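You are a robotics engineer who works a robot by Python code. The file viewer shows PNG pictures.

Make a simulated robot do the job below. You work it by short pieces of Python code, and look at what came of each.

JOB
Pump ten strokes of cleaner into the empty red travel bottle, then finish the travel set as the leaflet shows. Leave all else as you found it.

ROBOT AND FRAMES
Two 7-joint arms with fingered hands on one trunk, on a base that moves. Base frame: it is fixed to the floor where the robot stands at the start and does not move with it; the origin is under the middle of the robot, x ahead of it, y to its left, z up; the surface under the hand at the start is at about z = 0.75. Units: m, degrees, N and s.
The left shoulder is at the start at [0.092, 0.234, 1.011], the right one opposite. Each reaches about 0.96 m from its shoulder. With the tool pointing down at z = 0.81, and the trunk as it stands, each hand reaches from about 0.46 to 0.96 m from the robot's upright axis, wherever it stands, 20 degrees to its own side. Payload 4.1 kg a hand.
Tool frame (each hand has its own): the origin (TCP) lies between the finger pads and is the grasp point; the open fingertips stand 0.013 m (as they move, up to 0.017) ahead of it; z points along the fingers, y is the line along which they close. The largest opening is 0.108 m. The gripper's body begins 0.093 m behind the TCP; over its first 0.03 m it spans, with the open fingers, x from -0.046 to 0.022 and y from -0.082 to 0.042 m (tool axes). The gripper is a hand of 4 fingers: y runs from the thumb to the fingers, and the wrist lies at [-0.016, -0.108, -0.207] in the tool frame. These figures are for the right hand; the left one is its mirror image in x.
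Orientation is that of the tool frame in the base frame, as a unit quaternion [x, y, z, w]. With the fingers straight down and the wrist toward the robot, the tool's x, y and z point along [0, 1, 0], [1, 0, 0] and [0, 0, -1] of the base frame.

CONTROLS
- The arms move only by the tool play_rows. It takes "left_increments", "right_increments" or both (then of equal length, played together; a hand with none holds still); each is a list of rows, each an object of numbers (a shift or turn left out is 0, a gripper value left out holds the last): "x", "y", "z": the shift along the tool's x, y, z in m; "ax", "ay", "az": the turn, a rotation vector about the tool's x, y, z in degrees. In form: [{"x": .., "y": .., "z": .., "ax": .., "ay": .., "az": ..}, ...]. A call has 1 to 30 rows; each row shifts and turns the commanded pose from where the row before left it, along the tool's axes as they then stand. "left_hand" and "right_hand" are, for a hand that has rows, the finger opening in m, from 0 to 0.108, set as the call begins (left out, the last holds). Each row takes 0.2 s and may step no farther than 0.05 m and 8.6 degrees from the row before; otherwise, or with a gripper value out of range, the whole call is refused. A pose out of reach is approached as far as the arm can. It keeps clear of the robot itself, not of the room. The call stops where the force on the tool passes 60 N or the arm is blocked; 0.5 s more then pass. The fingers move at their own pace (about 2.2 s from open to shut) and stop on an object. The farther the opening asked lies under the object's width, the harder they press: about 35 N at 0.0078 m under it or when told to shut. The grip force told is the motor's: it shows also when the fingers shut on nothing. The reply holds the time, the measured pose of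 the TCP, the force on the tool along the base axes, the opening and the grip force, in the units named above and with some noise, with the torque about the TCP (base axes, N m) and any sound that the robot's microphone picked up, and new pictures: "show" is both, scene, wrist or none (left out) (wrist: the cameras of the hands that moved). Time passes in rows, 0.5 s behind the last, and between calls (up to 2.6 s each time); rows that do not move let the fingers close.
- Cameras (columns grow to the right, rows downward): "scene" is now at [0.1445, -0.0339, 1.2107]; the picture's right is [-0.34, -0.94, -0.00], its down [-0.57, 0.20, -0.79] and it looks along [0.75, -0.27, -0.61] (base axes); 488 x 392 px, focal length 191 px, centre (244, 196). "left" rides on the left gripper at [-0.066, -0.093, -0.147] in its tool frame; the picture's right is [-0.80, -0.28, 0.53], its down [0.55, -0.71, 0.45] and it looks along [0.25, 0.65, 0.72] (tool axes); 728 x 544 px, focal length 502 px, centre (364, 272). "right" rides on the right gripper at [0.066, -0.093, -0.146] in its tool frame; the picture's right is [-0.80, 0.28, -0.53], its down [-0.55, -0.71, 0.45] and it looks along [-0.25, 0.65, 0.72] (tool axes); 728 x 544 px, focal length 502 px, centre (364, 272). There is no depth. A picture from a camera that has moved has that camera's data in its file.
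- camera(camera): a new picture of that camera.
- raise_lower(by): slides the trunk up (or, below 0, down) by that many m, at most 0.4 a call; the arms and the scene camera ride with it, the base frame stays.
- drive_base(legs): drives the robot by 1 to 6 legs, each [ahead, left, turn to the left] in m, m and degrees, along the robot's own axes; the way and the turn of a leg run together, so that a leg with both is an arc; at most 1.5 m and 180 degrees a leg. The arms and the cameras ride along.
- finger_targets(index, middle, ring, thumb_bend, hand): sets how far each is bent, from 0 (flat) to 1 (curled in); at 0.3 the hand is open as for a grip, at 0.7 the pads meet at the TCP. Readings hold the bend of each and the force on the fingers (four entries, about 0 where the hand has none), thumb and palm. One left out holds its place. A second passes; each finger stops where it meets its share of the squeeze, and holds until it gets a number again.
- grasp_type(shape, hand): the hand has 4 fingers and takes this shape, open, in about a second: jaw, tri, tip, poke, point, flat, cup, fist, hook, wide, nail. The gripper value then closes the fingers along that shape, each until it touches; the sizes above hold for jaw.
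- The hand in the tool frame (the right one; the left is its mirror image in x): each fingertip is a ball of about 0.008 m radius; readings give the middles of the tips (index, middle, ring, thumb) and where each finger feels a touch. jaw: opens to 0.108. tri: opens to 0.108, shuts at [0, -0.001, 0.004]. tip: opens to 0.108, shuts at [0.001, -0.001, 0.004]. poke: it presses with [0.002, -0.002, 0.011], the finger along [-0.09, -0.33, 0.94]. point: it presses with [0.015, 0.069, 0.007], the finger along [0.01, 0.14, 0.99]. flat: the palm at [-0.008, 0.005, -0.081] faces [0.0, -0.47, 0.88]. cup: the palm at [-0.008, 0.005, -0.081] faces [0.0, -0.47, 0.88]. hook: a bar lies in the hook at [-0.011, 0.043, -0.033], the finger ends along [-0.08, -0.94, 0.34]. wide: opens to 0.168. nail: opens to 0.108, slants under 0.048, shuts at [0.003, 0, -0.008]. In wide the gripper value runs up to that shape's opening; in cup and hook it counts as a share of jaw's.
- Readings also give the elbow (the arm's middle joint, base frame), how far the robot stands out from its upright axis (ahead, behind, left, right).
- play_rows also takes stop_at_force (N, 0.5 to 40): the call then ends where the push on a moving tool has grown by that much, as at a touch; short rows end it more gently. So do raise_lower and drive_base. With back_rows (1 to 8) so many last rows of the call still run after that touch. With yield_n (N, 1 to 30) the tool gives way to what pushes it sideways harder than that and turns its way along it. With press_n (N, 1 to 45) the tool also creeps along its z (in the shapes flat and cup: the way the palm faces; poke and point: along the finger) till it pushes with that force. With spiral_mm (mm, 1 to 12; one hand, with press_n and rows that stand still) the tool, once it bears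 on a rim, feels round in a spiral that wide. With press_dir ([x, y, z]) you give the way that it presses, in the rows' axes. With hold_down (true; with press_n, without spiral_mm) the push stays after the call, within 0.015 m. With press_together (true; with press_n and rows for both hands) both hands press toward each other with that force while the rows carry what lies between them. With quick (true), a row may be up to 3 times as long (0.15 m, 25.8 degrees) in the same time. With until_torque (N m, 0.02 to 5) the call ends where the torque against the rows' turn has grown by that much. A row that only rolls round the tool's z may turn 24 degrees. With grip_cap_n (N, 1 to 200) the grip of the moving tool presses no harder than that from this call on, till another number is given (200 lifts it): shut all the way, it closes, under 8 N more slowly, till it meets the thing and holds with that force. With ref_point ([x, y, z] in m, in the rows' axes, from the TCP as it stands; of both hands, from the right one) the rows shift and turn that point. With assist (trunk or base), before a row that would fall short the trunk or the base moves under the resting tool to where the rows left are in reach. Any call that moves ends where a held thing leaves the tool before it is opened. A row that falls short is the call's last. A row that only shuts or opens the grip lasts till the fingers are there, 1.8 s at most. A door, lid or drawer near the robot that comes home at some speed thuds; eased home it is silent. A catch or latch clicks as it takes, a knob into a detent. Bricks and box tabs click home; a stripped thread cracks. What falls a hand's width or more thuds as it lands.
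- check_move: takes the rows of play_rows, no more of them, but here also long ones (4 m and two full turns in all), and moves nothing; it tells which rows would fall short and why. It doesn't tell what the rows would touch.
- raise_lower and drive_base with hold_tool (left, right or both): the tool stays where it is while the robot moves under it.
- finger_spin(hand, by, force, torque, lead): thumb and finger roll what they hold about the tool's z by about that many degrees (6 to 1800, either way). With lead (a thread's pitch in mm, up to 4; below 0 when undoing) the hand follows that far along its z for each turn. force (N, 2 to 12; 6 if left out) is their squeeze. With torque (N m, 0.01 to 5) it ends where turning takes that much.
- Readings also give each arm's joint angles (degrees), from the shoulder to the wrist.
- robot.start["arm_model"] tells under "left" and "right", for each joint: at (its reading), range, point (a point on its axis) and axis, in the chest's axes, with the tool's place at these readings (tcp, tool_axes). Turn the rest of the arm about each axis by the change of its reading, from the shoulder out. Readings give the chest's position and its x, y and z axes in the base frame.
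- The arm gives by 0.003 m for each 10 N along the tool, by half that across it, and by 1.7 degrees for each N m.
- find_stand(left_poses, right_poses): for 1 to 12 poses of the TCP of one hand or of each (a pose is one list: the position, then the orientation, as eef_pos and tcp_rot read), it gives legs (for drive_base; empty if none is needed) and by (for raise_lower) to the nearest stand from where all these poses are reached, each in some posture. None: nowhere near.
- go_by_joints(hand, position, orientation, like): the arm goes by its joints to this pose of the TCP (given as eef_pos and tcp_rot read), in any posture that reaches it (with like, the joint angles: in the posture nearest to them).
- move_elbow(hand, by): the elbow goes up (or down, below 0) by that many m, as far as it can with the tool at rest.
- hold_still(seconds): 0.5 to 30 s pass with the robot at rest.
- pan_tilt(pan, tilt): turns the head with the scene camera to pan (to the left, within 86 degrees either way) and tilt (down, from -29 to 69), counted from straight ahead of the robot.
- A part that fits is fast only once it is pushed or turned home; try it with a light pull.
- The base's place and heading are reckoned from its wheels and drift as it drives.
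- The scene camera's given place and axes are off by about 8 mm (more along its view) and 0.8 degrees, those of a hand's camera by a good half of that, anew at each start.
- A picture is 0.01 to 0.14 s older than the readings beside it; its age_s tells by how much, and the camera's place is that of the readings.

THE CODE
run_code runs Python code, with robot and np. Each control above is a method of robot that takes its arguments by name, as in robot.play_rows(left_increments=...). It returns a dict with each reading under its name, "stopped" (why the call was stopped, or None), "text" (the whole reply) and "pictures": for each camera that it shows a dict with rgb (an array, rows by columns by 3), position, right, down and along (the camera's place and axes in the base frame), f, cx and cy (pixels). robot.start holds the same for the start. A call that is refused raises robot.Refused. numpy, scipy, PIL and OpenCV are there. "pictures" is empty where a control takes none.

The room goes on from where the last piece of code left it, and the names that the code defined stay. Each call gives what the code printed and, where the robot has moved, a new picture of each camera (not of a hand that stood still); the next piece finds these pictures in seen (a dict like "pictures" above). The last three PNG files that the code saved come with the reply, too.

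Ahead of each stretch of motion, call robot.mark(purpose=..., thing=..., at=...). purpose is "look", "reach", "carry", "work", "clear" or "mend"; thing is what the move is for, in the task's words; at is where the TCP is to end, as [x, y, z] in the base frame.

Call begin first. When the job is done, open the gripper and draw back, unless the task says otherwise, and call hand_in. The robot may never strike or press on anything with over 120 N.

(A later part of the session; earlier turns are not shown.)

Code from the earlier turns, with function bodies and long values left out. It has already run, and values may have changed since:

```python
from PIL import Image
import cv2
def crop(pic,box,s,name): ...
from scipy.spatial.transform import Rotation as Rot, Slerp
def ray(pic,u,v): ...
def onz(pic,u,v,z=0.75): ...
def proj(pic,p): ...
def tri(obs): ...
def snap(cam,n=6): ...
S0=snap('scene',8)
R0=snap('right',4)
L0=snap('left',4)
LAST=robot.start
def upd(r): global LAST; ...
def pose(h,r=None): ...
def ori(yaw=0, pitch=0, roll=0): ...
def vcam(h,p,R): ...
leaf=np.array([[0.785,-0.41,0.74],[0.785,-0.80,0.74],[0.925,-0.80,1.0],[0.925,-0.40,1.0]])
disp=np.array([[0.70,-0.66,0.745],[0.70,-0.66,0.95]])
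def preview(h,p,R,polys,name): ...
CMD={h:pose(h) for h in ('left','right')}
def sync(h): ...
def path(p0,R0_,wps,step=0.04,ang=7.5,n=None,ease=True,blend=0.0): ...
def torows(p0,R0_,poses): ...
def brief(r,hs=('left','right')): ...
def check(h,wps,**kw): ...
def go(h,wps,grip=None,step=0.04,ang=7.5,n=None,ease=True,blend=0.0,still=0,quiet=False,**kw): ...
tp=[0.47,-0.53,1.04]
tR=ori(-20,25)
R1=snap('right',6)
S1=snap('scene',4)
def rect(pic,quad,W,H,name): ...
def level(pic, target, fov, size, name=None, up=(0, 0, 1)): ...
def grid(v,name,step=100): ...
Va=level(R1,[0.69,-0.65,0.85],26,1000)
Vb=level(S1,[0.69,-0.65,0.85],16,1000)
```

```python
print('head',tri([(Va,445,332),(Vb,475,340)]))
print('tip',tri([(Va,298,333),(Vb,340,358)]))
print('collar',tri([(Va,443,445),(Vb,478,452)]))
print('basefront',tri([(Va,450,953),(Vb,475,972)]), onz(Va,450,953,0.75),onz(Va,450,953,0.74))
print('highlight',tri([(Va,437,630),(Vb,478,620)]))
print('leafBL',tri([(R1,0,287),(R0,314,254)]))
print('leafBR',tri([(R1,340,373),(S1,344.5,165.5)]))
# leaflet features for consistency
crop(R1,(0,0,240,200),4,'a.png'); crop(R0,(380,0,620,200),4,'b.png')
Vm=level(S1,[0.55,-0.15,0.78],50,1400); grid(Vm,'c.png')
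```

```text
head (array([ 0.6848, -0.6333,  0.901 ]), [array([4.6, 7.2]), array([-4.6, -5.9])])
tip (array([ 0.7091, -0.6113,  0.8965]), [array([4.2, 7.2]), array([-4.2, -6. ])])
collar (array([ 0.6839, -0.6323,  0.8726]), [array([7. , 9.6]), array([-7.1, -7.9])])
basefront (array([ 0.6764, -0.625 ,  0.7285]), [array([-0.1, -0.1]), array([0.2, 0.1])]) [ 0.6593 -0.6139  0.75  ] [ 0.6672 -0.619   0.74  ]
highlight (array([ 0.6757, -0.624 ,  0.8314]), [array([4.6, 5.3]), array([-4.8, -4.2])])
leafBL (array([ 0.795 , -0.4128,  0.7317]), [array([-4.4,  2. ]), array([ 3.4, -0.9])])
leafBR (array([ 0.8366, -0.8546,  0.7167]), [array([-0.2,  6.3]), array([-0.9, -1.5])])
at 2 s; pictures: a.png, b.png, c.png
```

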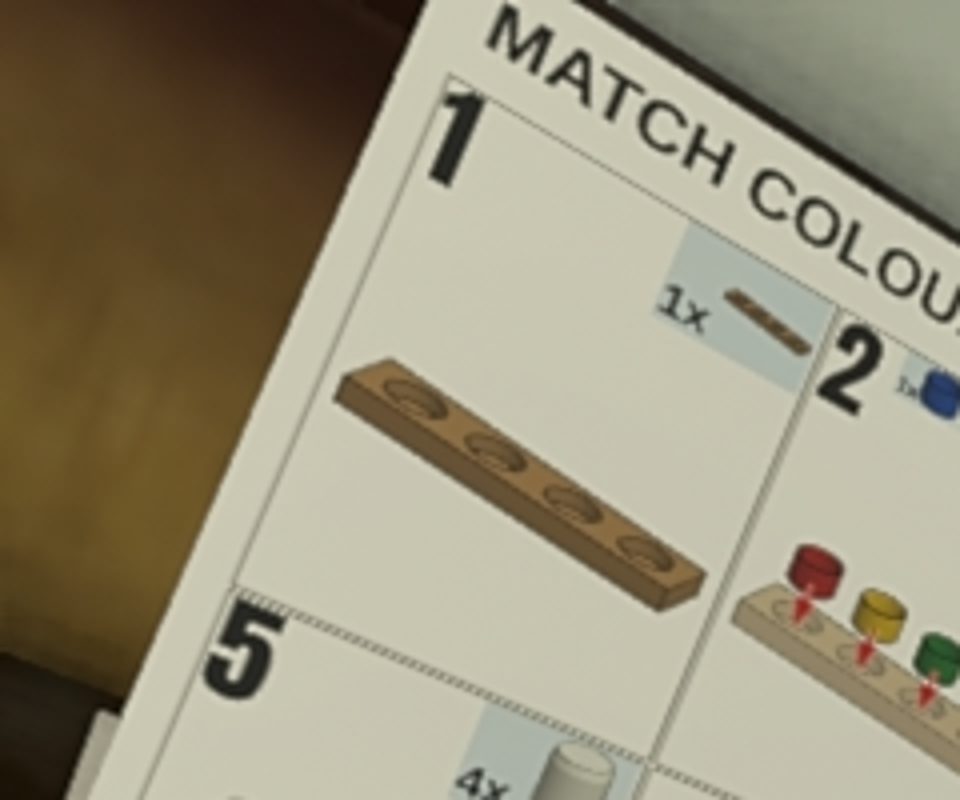

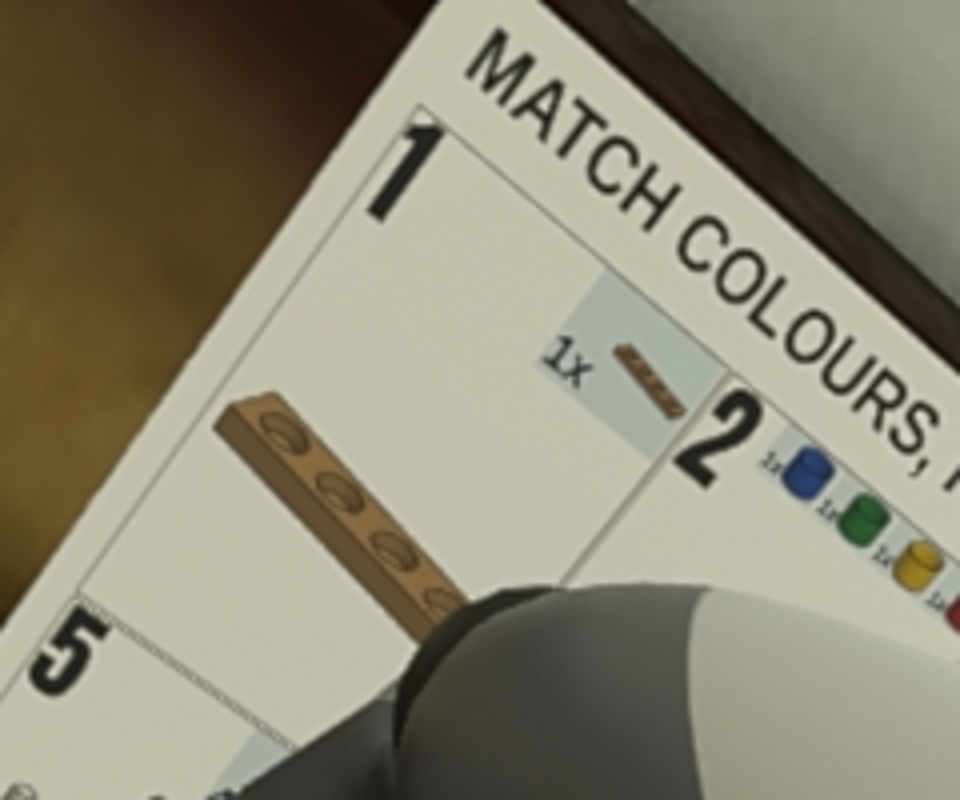

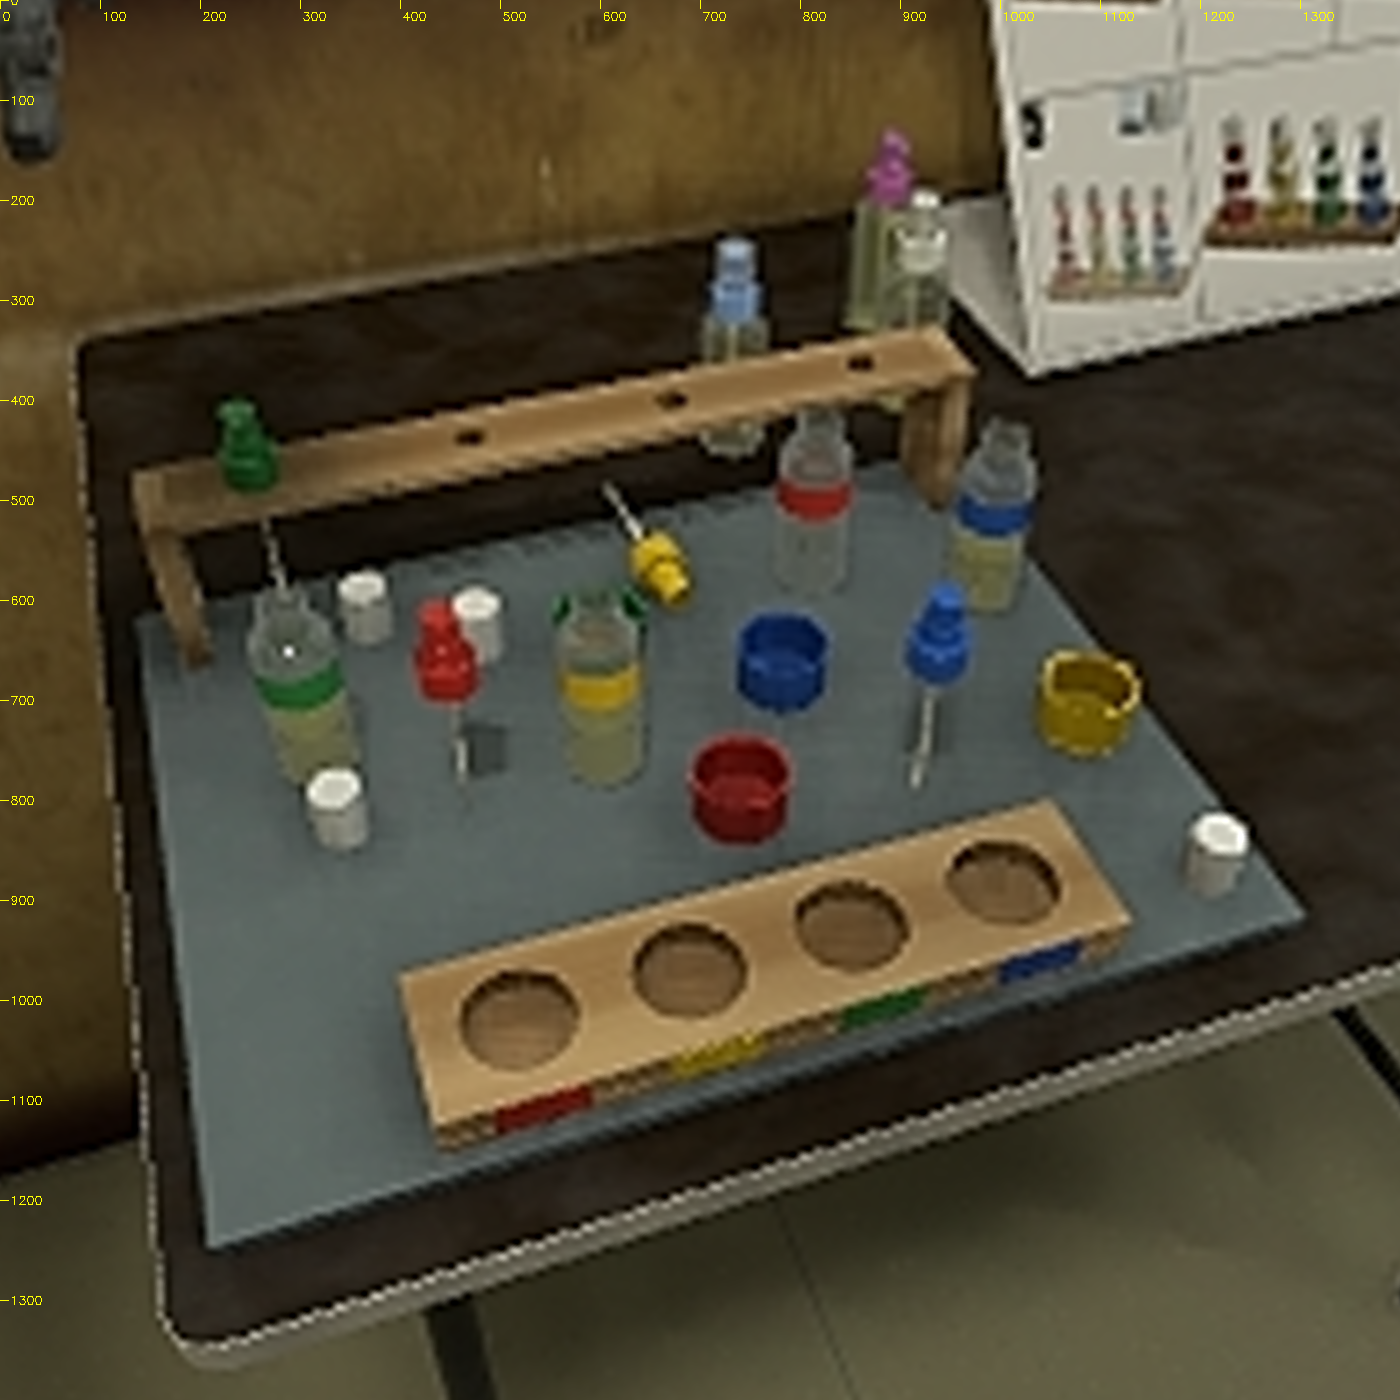

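```python
from scipy.optimize import least_squares
AM=robot.start['arm_model']
def fk_chest(h,q):
    m=AM[h];R=np.eye(3);t=np.zeros(3);pts=[]
    for i in range(7):
        p=np.array(m['point'][i]);a=np.array(m['axis'][i]);a=a/np.linalg.norm(a)
        pts.append(R@p+t)
        Ri=Rot.from_rotvec(a*np.radians(q[i]-m['at'][i])).as_matrix()
        t=t+R@(p-Ri@p);R=R@Ri
    return R@np.array(m['tcp'])+t,R@np.array(m['tool_axes']).T,np.array(pts)
def chest(stand):
    x,y,hd,dz=stand
    Rz=Rot.from_euler('z',hd,degrees=True).as_matrix()
    return np.array([x,y,0.9929+dz])+Rz@np.array([0.006,-0.004,0]),Rz@np.array(robot.start['chest axes']).T
def fk(h,q,stand):
    c,C=chest(stand);p,R,pts=fk_chest(h,q);return c+C@p,C@R,c+pts@C.T
def ik(h,p,R,stand,q0=None,w=1e-3):
    rg=np.array(AM[h]['range'],float);mid=rg.mean(1);half=(rg[:,1]-rg[:,0])/2
    q0=np.clip(np.array(q0 if q0 is not None else LAST[h+'_joint angles'],float),rg[:,0]+1,rg[:,1]-1)
    def f(q):
        a,A,_=fk(h,q,stand)
        return np.r_[(a-p)*10,Rot.from_matrix(A@R.as_matrix().T).as_rotvec()*2,w*10*((q-mid)/half)**3]
    s=least_squares(f,q0,bounds=(rg[:,0],rg[:,1]),x_scale=50,max_nfev=60)
    e=f(s.x);mg=np.minimum(s.x-rg[:,0],rg[:,1]-s.x)
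    return s.x,np.linalg.norm(e[:3])/10,np.degrees(np.linalg.norm(e[3:6])/2),mg.min(),fk(h,s.x,stand)[2]
print(fk('right',LAST['right_joint angles'],(-0.0025,0.0013,0,0))[0],LAST['right_eef_pos'])
def side(h,az,tilt,spin=0):
    # tool z toward azimuth az, 'tilt' degrees from straight down; closing line level; index finger on top
    a=np.radians(az);t=np.radians(tilt)
    z=np.array([np.cos(a)*np.sin(t),np.sin(a)*np.sin(t),-np.cos(t)])
    y=np.array([-np.sin(a),np.cos(a),0])*(1 if h=='left' else -1)
    return Rot.from_matrix(np.array([np.cross(y,z),y,z]).T)*Rot.from_euler('z',spin,degrees=True)
def rep(name,h,p,R,st,q0=None):
    q,e,ea,mg,pts=ik(h,np.array(p),R,st,q0); print(f'{name:14s}{h:6s} e={e*1000:5.1f} {ea:4.1f} mg={mg:5.1f}',q.round(0),'elb',pts[3].round(2),'wr',pts[5].round(2)); return q
for st in [(0,0,0,0),(0,-0.3,0,0.1),(-0.03,-0.35,0,0.1),(0,-0.2,-20,0.1),(0,-0.3,-15,0.15)]:
    print(st)
    rep('grasp red','left',[0.644,-0.229,0.805],side('left',0,40),st)
    rep('grasp red-30','left',[0.644,-0.229,0.805],side('left',-30,45),st)
    rep('fill -90','left',[0.72,-0.585,0.84],side('left',-90,25),st)
    rep('fill -110','left',[0.72,-0.585,0.84],side('left',-110,25),st)
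    rep('press','right',[0.685,-0.633,0.91],ori(30,0),st)
```

```text
[ 0.4668 -0.5276  1.0418] [0.4713, -0.5278, 1.0414]
(0, 0, 0, 0)
grasp red     left   e= 11.9  2.2 mg=  0.0 [  91.  -23.  -72.   39.   37. -115.  172.] elb [ 0.37 -0.03  0.95] wr [ 0.51 -0.34  0.96]
grasp red-30  left   e=  0.0  0.0 mg=  5.6 [  62.  -15.  -57.   74.  -11. -109.  141.] elb [0.37 0.06 0.81] wr [ 0.45 -0.24  0.94]
fill -90      left   e=111.0 17.4 mg=  0.0 [ 108.  -23. -107.   31.   70.  -29.  117.] elb [ 0.35 -0.05  1.01] wr [ 0.54 -0.34  0.98]
fill -110     left   e=109.6 17.2 mg=  0.0 [ 107.  -23. -104.   28.   78.  -21.   94.] elb [ 0.36 -0.05  1.01] wr [ 0.56 -0.33  0.98]
press         right  e=  0.0  0.0 mg= 33.7 [ 64.  75. -34.  55.  99. -81. -36.] elb [ 0.3  -0.56  1.03] wr [ 0.6  -0.7   1.12]
(0, -0.3, 0, 0.1)
grasp red     left   e=  0.0  0.0 mg=  8.5 [  28.  -14.  -27.   89.  -53. -107.  121.] elb [ 0.26 -0.19  0.78] wr [ 0.5  -0.34  0.95]
grasp red-30  left   e=  0.0  0.0 mg= 24.0 [ 21.   1. -34. 109. -33. -90. 108.] elb [ 0.23 -0.08  0.74] wr [ 0.45 -0.24  0.94]
fill -90      left   e=  0.0  0.0 mg= 26.0 [ 85.   3. -83.  63.  46. -53. 102.] elb [ 0.46 -0.18  1.05] wr [ 0.61 -0.48  1.02]
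fill -110     left   e=  0.0  0.0 mg= 27.1 [ 84.   4. -78.  59.  62. -43.  70.] elb [ 0.46 -0.17  1.05] wr [ 0.65 -0.45  1.02]
press         right  e=  0.0  0.0 mg= 37.6 [ 56.  73. -49. 106.  78. -59.  17.] elb [ 0.3  -0.86  1.08] wr [ 0.6  -0.7   1.12]
(-0.03, -0.35, 0, 0.1)
grasp red     left   e=  0.0  0.0 mg= 12.4 [  30.  -10.  -22.   89.  -50. -103.  118.] elb [ 0.24 -0.21  0.78] wr [ 0.5  -0.34  0.95]
grasp red-30  left   e=  0.0  0.0 mg= 27.9 [ 22.   5. -28. 108. -27. -87. 105.] elb [ 0.22 -0.11  0.75] wr [ 0.45 -0.24  0.94]
fill -90      left   e=  0.0  0.0 mg= 30.3 [ 80.   7. -75.  65.  44. -55.  94.] elb [ 0.43 -0.19  1.03] wr [ 0.61 -0.48  1.02]
fill -110     left   e=  0.0  0.0 mg= 31.6 [ 81.   9. -74.  60.  64. -43.  63.] elb [ 0.43 -0.19  1.04] wr [ 0.65 -0.45  1.02]
press         right  e=  0.0  0.0 mg= 41.2 [ 65.  68. -59. 103.  76. -56.  22.] elb [ 0.31 -0.88  1.1 ] wr [ 0.6  -0.7   1.12]
(0, -0.2, -20, 0.1)
grasp red     left   e=  0.0  0.0 mg=  6.6 [  26.  -15.  -13.   93.  -64. -108.  121.] elb [ 0.27 -0.18  0.77] wr [ 0.5  -0.34  0.95]
grasp red-30  left   e=  0.0  0.0 mg= 16.4 [ 17.   3. -27. 113. -41. -99. 112.] elb [ 0.28 -0.05  0.73] wr [ 0.45 -0.24  0.94]
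fill -90      left   e=  0.0  0.0 mg= 36.7 [ 73.  14. -68.  68.  34. -66. 103.] elb [ 0.51 -0.16  1.  ] wr [ 0.61 -0.48  1.02]
fill -110     left   e=  0.0  0.0 mg= 40.6 [ 74.  18. -68.  67.  47. -52.  80.] elb [ 0.52 -0.14  1.01] wr [ 0.65 -0.45  1.02]
press         right  e=  0.0  0.0 mg= 53.6 [ 74.  47. -57.  77.  88. -61.  -8.] elb [ 0.26 -0.74  1.08] wr [ 0.6  -0.7   1.12]
(0, -0.3, -15, 0.15)
grasp red     left   e=  0.0  0.0 mg= 13.0 [  17.  -10.  -14.   98.  -58. -101.  120.] elb [ 0.24 -0.2   0.79] wr [ 0.5  -0.34  0.95]
grasp red-30  left   e=  0.0  0.0 mg= 24.2 [ 10.  16. -30. 116. -31. -91. 119.] elb [ 0.25 -0.03  0.78] wr [ 0.45 -0.24  0.94]
fill -90      left   e=  0.0  0.0 mg= 40.5 [ 63.  17. -64.  78.  26. -66.  99.] elb [ 0.49 -0.17  0.99] wr [ 0.61 -0.48  1.02]
fill -110     left   e=  0.0  0.0 mg= 44.7 [ 65.  22. -65.  77.  42. -52.  76.] elb [ 0.5  -0.15  1.01] wr [ 0.65 -0.45  1.02]
press         right  e=  0.0  0.0 mg= 52.0 [ 69.  50. -63.  92.  75. -55.  11.] elb [ 0.28 -0.84  1.11] wr [ 0.6  -0.7   1.12]
at 2 s; pictures: none, as the robot has not moved
```

```python
for n,(u,v) in dict(legL=(217,361),legM=(335,298),stool=(445,227),stool2=(466,232),bag=(405,210),br=(487,300),br2=(440,330)).items(): print(n,onz(S1,u,v,0.0))
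print(onz(S1,400,367,0.3),onz(S1,335,390,0.3),LAST['stands out'],LAST['chest position'],LAST['chest axes'])
def overlay_tips(h,pic,r,name,s=4):
    p,R=pose(h,r);T=p+R.apply(np.array(r[h+'_fingertips']));q=proj(pic,T)
    x0,y0=(q.min(0)-70).astype(int);x1,y1=(q.max(0)+70).astype(int);x0=max(x0,0);y0=max(y0,0);x1=min(x1,728);y1=min(y1,544)
    g=(255*(pic['rgb']/255.)**0.6).astype(np.uint8)
    im=cv2.resize(g[y0:y1,x0:x1],None,fx=s,fy=s,interpolation=cv2.INTER_CUBIC)
    for t,u in zip(T,q):
        d=(t-pic['position'])@pic['along']
        cv2.circle(im,(int((u[0]-x0)*s),int((u[1]-y0)*s)),int(0.008/d*pic['f']*s),(255,0,0),1)
    Image.fromarray(im).save(name);print(q,(x0,y0))
overlay_tips('right',R1,LAST,'a.png'); overlay_tips('left',L0,robot.start,'b.png')
```

```text
legL [0.4245 0.0067 0.    ]
legM [ 0.4738 -0.744   0.    ]
stool [ 0.6375 -2.0403  0.    ]
stool2 [ 0.5411 -2.1418  0.    ]
bag [ 0.9097 -1.9281  0.    ]
br [ 0.1533 -1.6065  0.    ]
br2 [ 0.1446 -1.1648  0.    ]
[ 0.1162 -0.6224  0.3   ] [ 0.1472 -0.3606  0.3   ] [0.756, 0.289, 0.362, 0.694] [0.0026, -0.0013, 0.9938] [[1.0, -0.0001, -0.0034], [0.0001, 1.0, 0.0018], [0.0034, -0.0018, 1.0]]
[[385.0699 248.4803]
 [419.155  268.568 ]
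 [454.5346 288.9026]
 [325.4597 557.6923]] (np.int64(255), np.int64(178))
[[340.8738 257.1719]
 [307.1748 277.4409]
 [272.6568 295.6618]
 [398.6486 566.3015]] (np.int64(202), np.int64(187))
at 2 s; pictures: a.png, b.png
```

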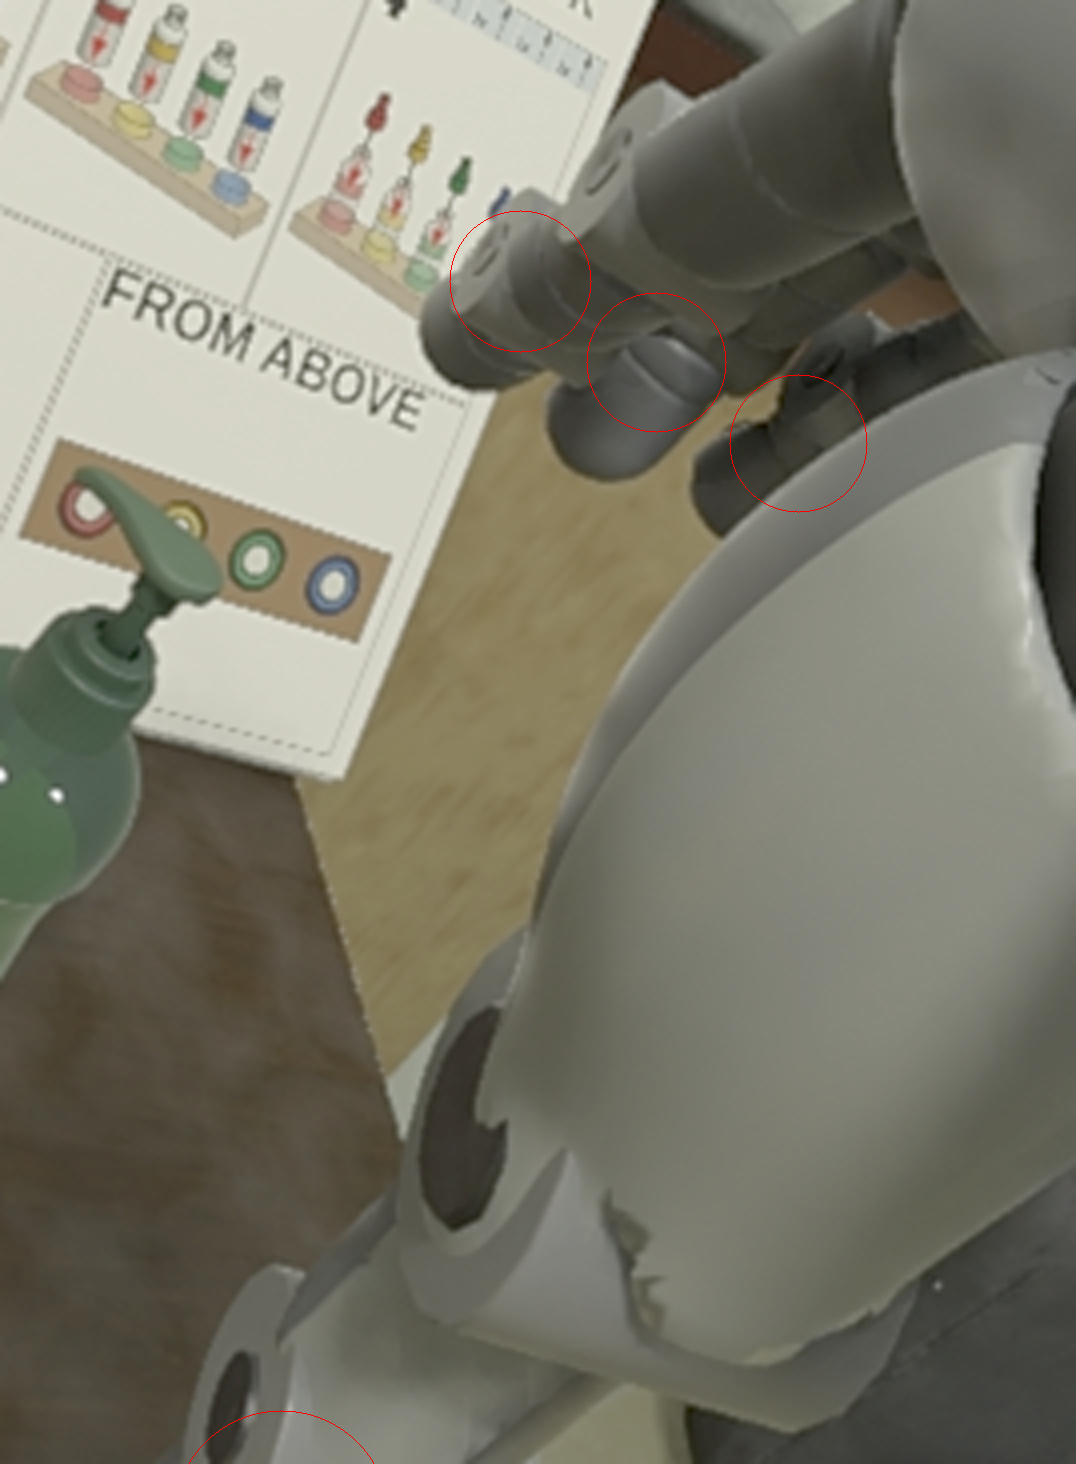

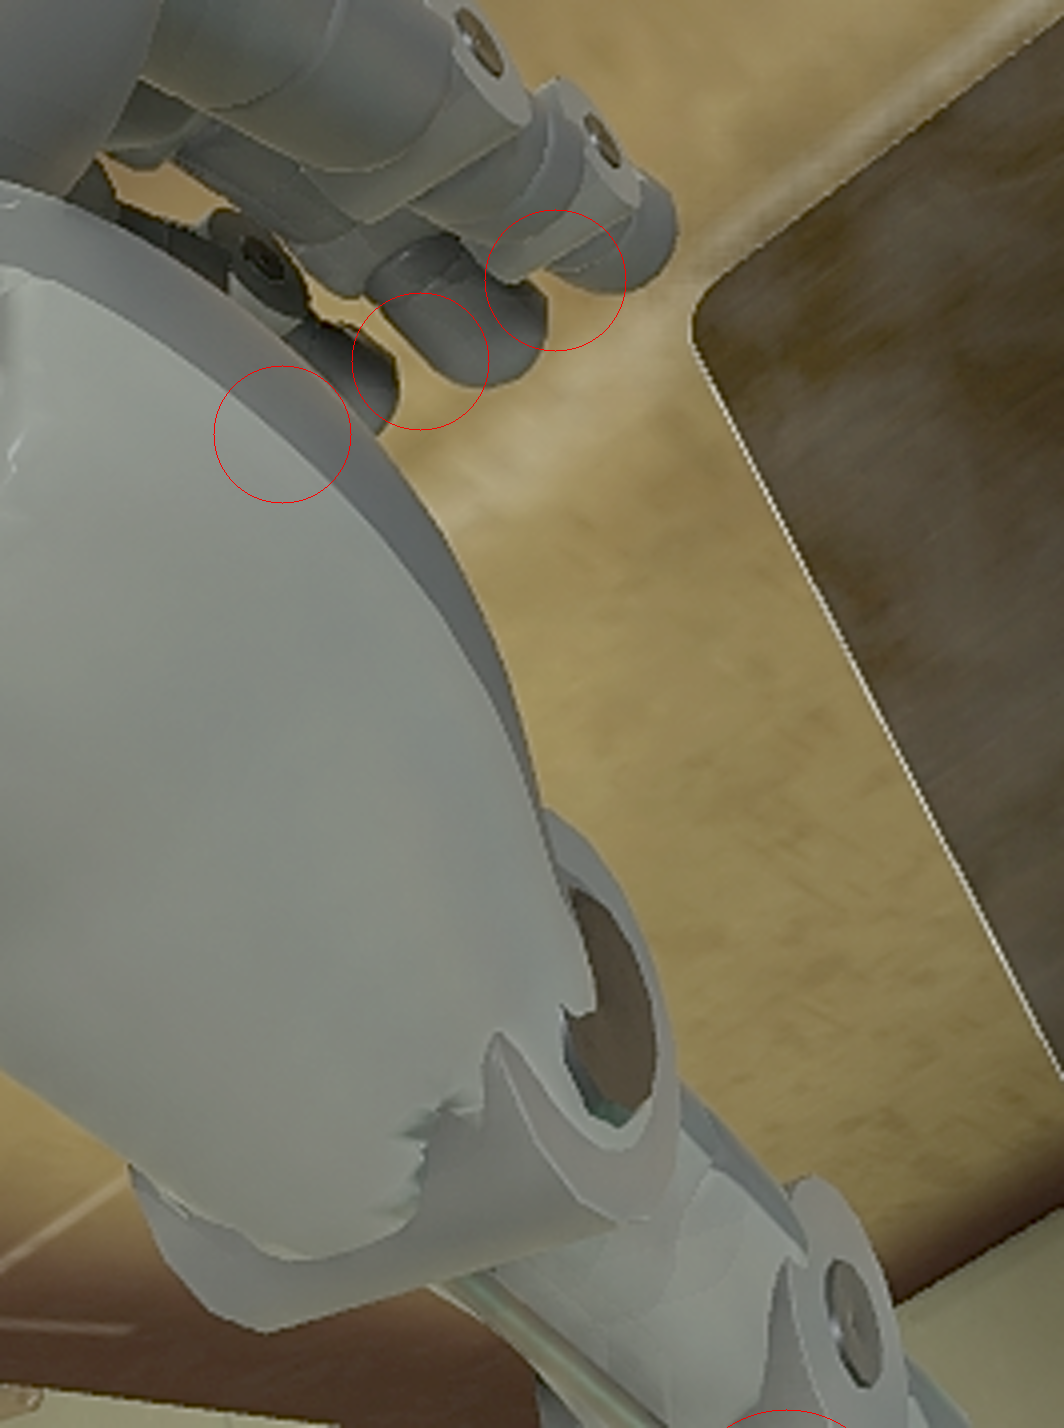

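```python
for st in [(0,-0.32,0,0.0),(0,-0.32,0,0.1),(0,-0.32,0,0.2),(0,-0.36,0,0.2),(0,-0.3,-10,0.2)]:
    print(st)
    rep('grasp red-15','left',[0.644,-0.229,0.80],side('left',-15,42),st)
    rep('fill -100','left',[0.72,-0.585,0.84],side('left',-100,20),st)
    rep('fill -125','left',[0.72,-0.585,0.84],side('left',-125,20),st)
    rep('press','right',[0.685,-0.633,0.91],ori(30,25),st)
print()
for st in [(-0.12,-0.15,0,0.1),(-0.12,-0.15,0,0.2),(-0.18,-0.15,0,0.2),(-0.08,-0.2,0,0.2)]:
    print(st)
    for y in (-0.05,-0.25):
        rep('hold','left',[0.445,y,0.80],side('left',-10,70),st)
        rep('hold','right',[0.445,y,0.80],side('right',10,70),st)
        rep('top','right',[0.445,y,0.77],ori(0),st)
        rep('top hi','right',[0.445,y,0.95],ori(0),st)
        rep('top','left',[0.445,y,0.77],ori(0),st)
    rep('grn head','right',[0.68,0,0.92],ori(20),st)
    rep('grn head','left',[0.68,0,0.92],ori(0),st)
```

```text
-0.18  1.05] wr [ 0.63 -0.48  1.03]
fill -125     left   e=  0.0  0.0 mg= 27.5 [ 85.   4. -74.  55.  76. -44.  41.] elb [ 0.46 -0.19  1.05] wr [ 0.68 -0.45  1.03]
press         right  e=  0.0  0.0 mg= 28.3 [ 29.  65. -24. 116.  57. -43.  19.] elb [ 0.24 -0.89  0.97] wr [ 0.53 -0.74  1.05]
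(0, -0.32, 0, 0.2)
grasp red-15  left   e=  0.0  0.0 mg= 20.6 [ 17.  -2. -34.  92. -43. -87. 124.] elb [ 0.21 -0.12  0.83] wr [ 0.47 -0.29  0.94]
fill -100     left   e=  0.0  0.0 mg= 22.4 [ 75.  -1. -82.  54.  44. -45.  84.] elb [ 0.44 -0.2   1.08] wr [ 0.63 -0.48  1.03]
fill -125     left   e=  0.0  0.0 mg= 20.5 [ 78.  -3. -77.  43.  78. -37.  33.] elb [ 0.44 -0.22  1.1 ] wr [ 0.68 -0.45  1.03]
press         right  e=  0.0  0.0 mg= 33.6 [ 22.  58. -26. 110.  50. -37.  13.] elb [ 0.22 -0.87  1.01] wr [ 0.53 -0.74  1.05]
(0, -0.36, 0, 0.2)
grasp red-15  left   e=  0.0  0.0 mg= 22.9 [ 15.  -0. -31.  95. -42. -85. 121.] elb [ 0.19 -0.15  0.83] wr [ 0.47 -0.29  0.94]
fill -100     left   e=  0.0  0.0 mg= 28.6 [ 71.   6. -78.  63.  40. -49.  83.] elb [ 0.44 -0.2   1.07] wr [ 0.63 -0.48  1.03]
fill -125     left   e=  0.0  0.0 mg= 28.3 [ 74.   5. -75.  55.  71. -39.  37.] elb [ 0.45 -0.21  1.09] wr [ 0.68 -0.45  1.03]
press         right  e=  0.0  0.0 mg= 32.4 [ 29.  62. -41. 112.  37. -30.  33.] elb [ 0.24 -0.92  1.04] wr [ 0.53 -0.74  1.05]
(0, -0.3, -10, 0.2)
grasp red-15  left   e=  0.0  0.0 mg= 21.0 [ 11.  -2. -26.  97. -47. -88. 122.] elb [ 0.21 -0.13  0.82] wr [ 0.47 -0.29  0.94]
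fill -100     left   e=  0.0  0.0 mg= 34.5 [ 70.  12. -77.  66.  37. -52.  90.] elb [ 0.48 -0.18  1.07] wr [ 0.63 -0.48  1.03]
fill -125     left   e=  0.0  0.0 mg= 34.8 [ 71.  12. -72.  60.  61. -41.  47.] elb [ 0.48 -0.18  1.08] wr [ 0.68 -0.45  1.03]
press         right  e=  0.0  0.0 mg= 41.7 [ 38.  53. -42. 102.  56. -32.  10.] elb [ 0.21 -0.85  1.03] wr [ 0.53 -0.74  1.05]

(-0.12, -0.15, 0, 0.1)
hold          left   e=  0.0  0.0 mg= 21.6 [  2.  -1. -41. 108. -68. -78. 142.] elb [-0.01  0.06  0.71] wr [ 0.23 -0.12  0.86]
hold          right  e=  0.0  0.0 mg=  6.4 [ 18. -17. -55.  80. -69. -95. 156.] elb [ 0.07 -0.25  0.75] wr [0.23 0.02 0.86]
top           right  e=  0.0  0.0 mg= 30.6 [ 83.  21. -96. 110.  41. -84. 116.] elb [ 0.35 -0.4   1.06] wr [ 0.34 -0.07  0.98]
top hi        right  e=  0.0  0.0 mg= 27.1 [109.  30. -94. 117.  66. -78. 116.] elb [ 0.33 -0.4   1.25] wr [ 0.34 -0.07  1.16]
top           left   e=  0.0  0.0 mg= 16.3 [ 54.  47. -74. 128.  26. -89.  91.] elb [0.26 0.3  0.96] wr [ 0.34 -0.03  0.98]
hold          left   e=  0.0  0.0 mg=  6.8 [ 17. -16. -55.  81. -70. -95. 156.] elb [ 0.07 -0.05  0.75] wr [ 0.23 -0.32  0.86]
hold          right  e=  0.0  0.0 mg= 21.2 [  2.  -2. -41. 108. -68. -78. 142.] elb [-0.01 -0.36  0.71] wr [ 0.23 -0.18  0.86]
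top           right  e=  0.0  0.0 mg= 16.1 [ 62.  49. -84. 128.  28. -84.  99.] elb [ 0.28 -0.6   1.01] wr [ 0.34 -0.27  0.98]
top hi        right  e=  0.0  0.0 mg=  8.0 [ 94.  59. -87. 136.  57. -80. 103.] elb [ 0.28 -0.6   1.2 ] wr [ 0.34 -0.27  1.16]
top           left   e=  0.0  0.0 mg= 26.6 [ 77.  21. -91. 110.  38. -88. 111.] elb [0.35 0.1  1.03] wr [ 0.34 -0.23  0.98]
grn head      right  e=  0.0  0.0 mg= 33.3 [ 94.  10. -80.  55.  68. -59.  51.] elb [ 0.35 -0.3   1.12] wr [ 0.58 -0.05  1.13]
grn head      left   e=  0.0  0.0 mg= 32.4 [ 67.  37. -48.  85.  44. -83.  53.] elb [0.32 0.22 1.02] wr [0.57 0.02 1.13]
(-0.12, -0.15, 0, 0.2)
hold          left   e=  0.0  0.0 mg= 13.6 [ -2.   0. -40.  95. -73. -69. 158.] elb [-0.04  0.07  0.81] wr [ 0.23 -0.12  0.86]
hold          right  e=  0.0  0.0 mg=  0.7 [ 15. -15. -56.  66. -70. -89. 171.] elb [ 0.05 -0.26  0.85] wr [0.23 0.02 0.86]
top           right  e=  0.0  0.0 mg= 29.1 [ 62.  16. -89.  99.  23. -86. 104.] elb [ 0.31 -0.4   1.02] wr [ 0.34 -0.07  0.98]
top hi        right  e=  0.0  0.0 mg= 29.0 [ 96.  25. -96. 115.  52. -82. 118.] elb [ 0.36 -0.39  1.26] wr [ 0.34 -0.07  1.16]
top           left   e=  0.0  0.0 mg= 27.1 [ 42.  41. -74. 117.  13. -82.  87.] elb [0.22 0.28 0.99] wr [ 0.34 -0.03  0.98]
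hold          left   e=  0.0  0.0 mg=  1.1 [ 14. -15. -56.  67. -71. -89. 171.] elb [ 0.05 -0.04  0.84] wr [ 0.23 -0.32  0.86]
hold          right  e=  0.0  0.0 mg= 13.4 [ -2.  -0. -40.  94. -73. -70. 159.] elb [-0.04 -0.37  0.81] wr [ 0.23 -0.18  0.86]
top           right  e=  0.0  0.0 mg= 27.8 [ 38.  38. -69. 116.  12. -84.  82.] elb [ 0.2  -0.58  0.96] wr [ 0.34 -0.27  0.98]
top hi        right  e=  0.0  0.0 mg= 10.4 [ 79.  54. -89. 134.  41. -82. 104.] elb [ 0.29 -0.6   1.21] wr [ 0.34 -0.27  1.16]
top           left   e=  0.0  0.0 mg= 25.7 [ 54.  14. -81.  98.  17. -89.  95.] elb [0.28 0.1  0.98] wr [ 0.34 -0.23  0.98]
grn head      right  e=  0.0  0.0 mg= 28.9 [ 84.   6. -79.  50.  58. -54.  51.] elb [ 0.34 -0.29  1.15] wr [ 0.58 -0.05  1.13]
grn head      left   e=  0.0  0.0 mg= 38.8 [ 58.  32. -48.  82.  35. -76.  51.] elb [0.3  0.21 1.05] wr [0.57 0.02 1.13]
(-0.18, -0.15, 0, 0.2)
hold          left   e=  0.0  0.0 mg= 13.0 [  6.  -1. -36.  87. -69. -68. 159.] elb [-0.04  0.06  0.81] wr [ 0.23 -0.12  0.86]
hold          right  e=  0.0  0.0 mg=  0.0 [ 19. -21. -43.  57. -77. -79. 172.] elb [ 0.01 -0.23  0.86] wr [0.23 0.02 0.86]
top           right  e=  0.0  0.0 mg= 35.6 [ 62.  14. -85.  88.  25. -79.  96.] elb [ 0.25 -0.39  1.02] wr [ 0.34 -0.07  0.98]
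top hi        right  e=  0.0  0.0 mg= 36.6 [ 92.  25. -93. 105.  52. -78. 108.] elb [ 0.3  -0.4   1.23] wr [ 0.34 -0.07  1.16]
top           left   e=  0.0  0.0 mg= 36.9 [ 46.  39. -73. 107.  18. -75.  83.] elb [0.18 0.27 1.  ] wr [ 0.34 -0.03  0.98]
hold          left   e=  0.0  0.0 mg=  0.0 [ 20. -19. -45.  58. -73. -81. 172.] elb [ 0.02 -0.06  0.86] wr [ 0.23 -0.32  0.86]
hold          right  e=  0.0  0.0 mg= 12.7 [  6.  -1. -36.  86. -70. -68. 159.] elb [-0.04 -0.36  0.82] wr [ 0.23 -0.18  0.86]
top           right  e=  0.0  0.0 mg= 37.5 [ 44.  37. -69. 106.  17. -77.  80.] elb [ 0.17 -0.56  0.98] wr [ 0.34 -0.27  0.98]
top hi        right  e=  0.0  0.0 mg= 21.2 [ 78.  52. -86. 123.  43. -77.  96.] elb [ 0.24 -0.59  1.2 ] wr [ 0.34 -0.27  1.16]
top           left   e=  0.0  0.0 mg= 35.5 [ 62.  15. -85.  89.  24. -80.  96.] elb [0.25 0.09 1.02] wr [ 0.34 -0.23  0.98]
grn head      right  e= 13.6  3.6 mg= 17.5 [ 91.  -5. -98.  21.  90. -40.  34.] elb [ 0.25 -0.22  1.17] wr [ 0.56 -0.06  1.12]
grn head      left   e=  0.0  0.0 mg= 46.0 [ 64.  25. -46.  62.  36. -69.  42.] elb [0.26 0.16 1.07] wr [0.57 0.02 1.13]
(-0.08, -0.2, 0, 0.2)
hold          left   e=  0.0  0.0 mg= 15.2 [-11.   3. -36. 103. -74. -64. 157.] elb [-0.06  0.04  0.81] wr [ 0.23 -0.12  0.86]
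hold          right  e=  1.7  0.9 mg=  0.0 [ 10. -23. -56.  61. -79. -89. 172.] elb [ 0.06 -0.27  0.86] wr [0.23 0.02 0.86]
top           right  e=  0.0  0.0 mg= 26.3 [ 66.   9. -94.  98.  27. -89. 112.] elb [ 0.35 -0.4   1.04] wr [ 0.34 -0.07  0.98]
top hi        right  e=  0.0  0.0 mg= 30.0 [101.  17. -97. 114.  56. -82. 125.] elb [ 0.39 -0.38  1.27] wr [ 0.34 -0.07  1.16]
top           left   e=  0.0  0.0 mg= 19.5 [ 31.  46. -67. 125.   9. -82.  81.] elb [0.2  0.27 0.96] wr [ 0.34 -0.03  0.98]
hold          left   e=  0.0  0.0 mg=  6.0 [  4. -10. -55.  80. -77. -85. 166.] elb [ 0.03 -0.06  0.82] wr [ 0.23 -0.32  0.86]
hold          right  e=  0.0  0.0 mg= 11.0 [ -4.  -2. -47.  93. -77. -76. 161.] elb [-0.01 -0.4   0.81] wr [ 0.23 -0.18  0.86]
top           right  e=  0.0  0.0 mg= 23.6 [ 38.  31. -72. 118.   8. -91.  85.] elb [ 0.24 -0.59  0.94] wr [ 0.34 -0.27  0.98]
top hi        right  e=  0.0  0.0 mg=  6.9 [ 85.  47. -94. 137.  42. -87. 115.] elb [ 0.36 -0.6   1.23] wr [ 0.34 -0.27  1.16]
top           left   e=  0.0  0.0 mg= 20.9 [ 48.  21. -81. 110.  12. -94.  95.] elb [0.3  0.1  0.96] wr [ 0.34 -0.23  0.98]
grn head      right  e=  0.0  0.0 mg= 26.7 [ 88.   4. -86.  55.  59. -55.  62.] elb [ 0.38 -0.32  1.17] wr [ 0.58 -0.05  1.13]
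grn head      left   e=  0.0  0.0 mg= 38.8 [ 54.  42. -50.  94.  38. -76.  55.] elb [0.31 0.23 1.06] wr [0.57 0.02 1.13]
at 2 s; pictures: none, as the robot has not moved
```

```python
VIEWS=[]
def keep(name,cam,pic,r=None):
    r=r or LAST
    d=dict(pic);d['name']=name;d['cam']=cam;d['stand']=list(r['robot x, y, heading']);d['head']=list(r['head pan, tilt'])
    if cam!='scene': d['tool']=pose(cam,r); d['tips']=np.array(r[cam+'_fingertips'])
    VIEWS.append(d);return d
S0=keep('S0','scene',S0,robot.start);R0=keep('R0','right',R0,robot.start);L0=keep('L0','left',L0,robot.start)
S1=keep('S1','scene',S1);R1=keep('R1','right',R1)
robot.mark(purpose='reach',thing='empty red travel bottle',at=[0.674,-0.307,1.015])
r=upd(robot.drive_base(legs=[[0,-0.34,0]]));brief(r);print(r['robot x, y, heading'],r['stands out'])
r=upd(robot.pan_tilt(pan=0,tilt=42));print(r['head pan, tilt'])
sync('left');sync('right')
S2=keep('S2','scene',snap('scene',6));L2=keep('L2','left',snap('left',4));R2=keep('R2','right',snap('right',4))
```

```text
left p [ 0.671  -0.3168  1.015 ] z [-0.001  0.004 -1.   ] y [ 1.    -0.004 -0.001] F [-0.8, -0.5, 0.7] T [-0.01, 0.0, 0.0] w 0.108 g 0.1 ff [0.0, 0.0, 0.0, 0.0, 0.1, 0.0] J [82.0, 28.0, -37.3, 100.9, 50.4, -115.6, 65.8]
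right p [ 0.4658 -0.8756  1.0399] z [ 0.401 -0.146 -0.904] y [ 0.848 -0.314  0.427] F [0.5, -0.1, 1.1] T [0.05, -0.03, 0.01] w 0.1076 g 0.0 ff [0.0, 0.0, 0.0, 0.0, 0.0, 0.0] J [6.9, 74.5, 38.2, 138.3, 56.1, -97.7, 47.9]
[-0.0026, -0.3455, -0.4] [0.756, 0.289, 0.362, 0.694]
[0.0, 42.1]
at 6 s; pictures: scene, right, left
```

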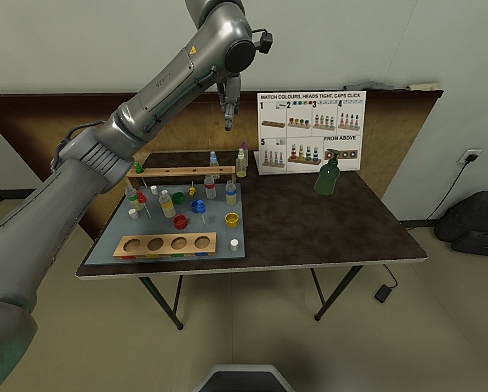

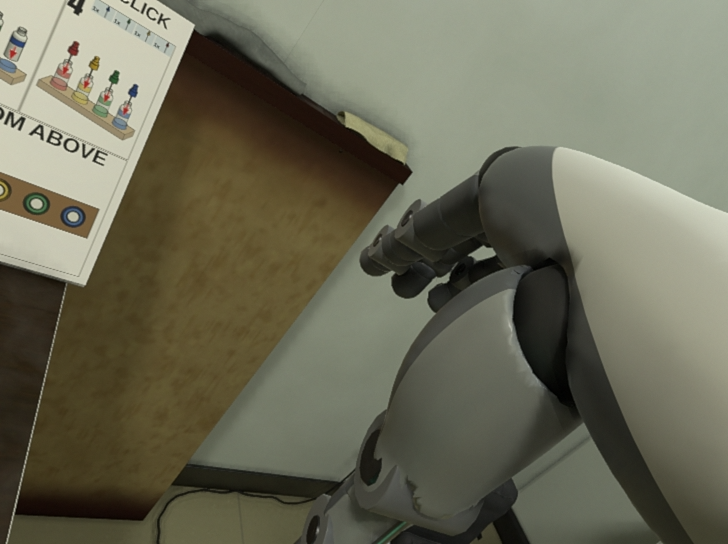

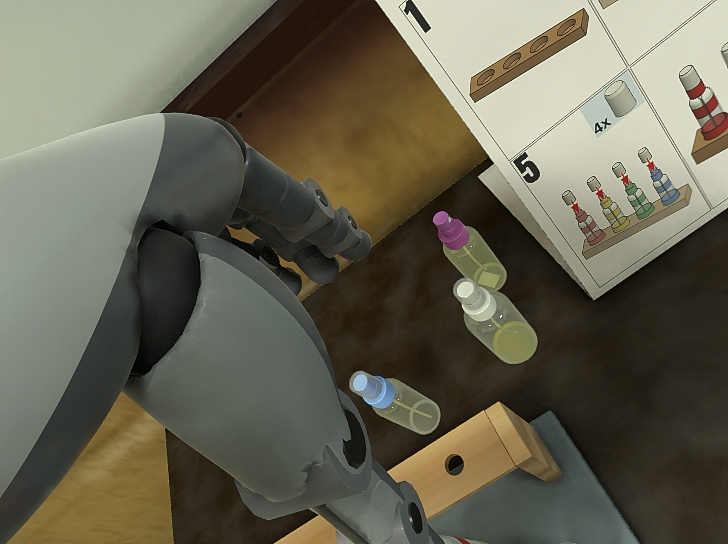

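```python
Vn=level(S2,[0.55,-0.15,0.78],46,1400); grid(Vn,'a.png')
Vd=level(S2,[0.69,-0.63,0.83],18,1000); grid(Vd,'b.png')
```

```text
at 6 s; pictures: a.png, b.png
```

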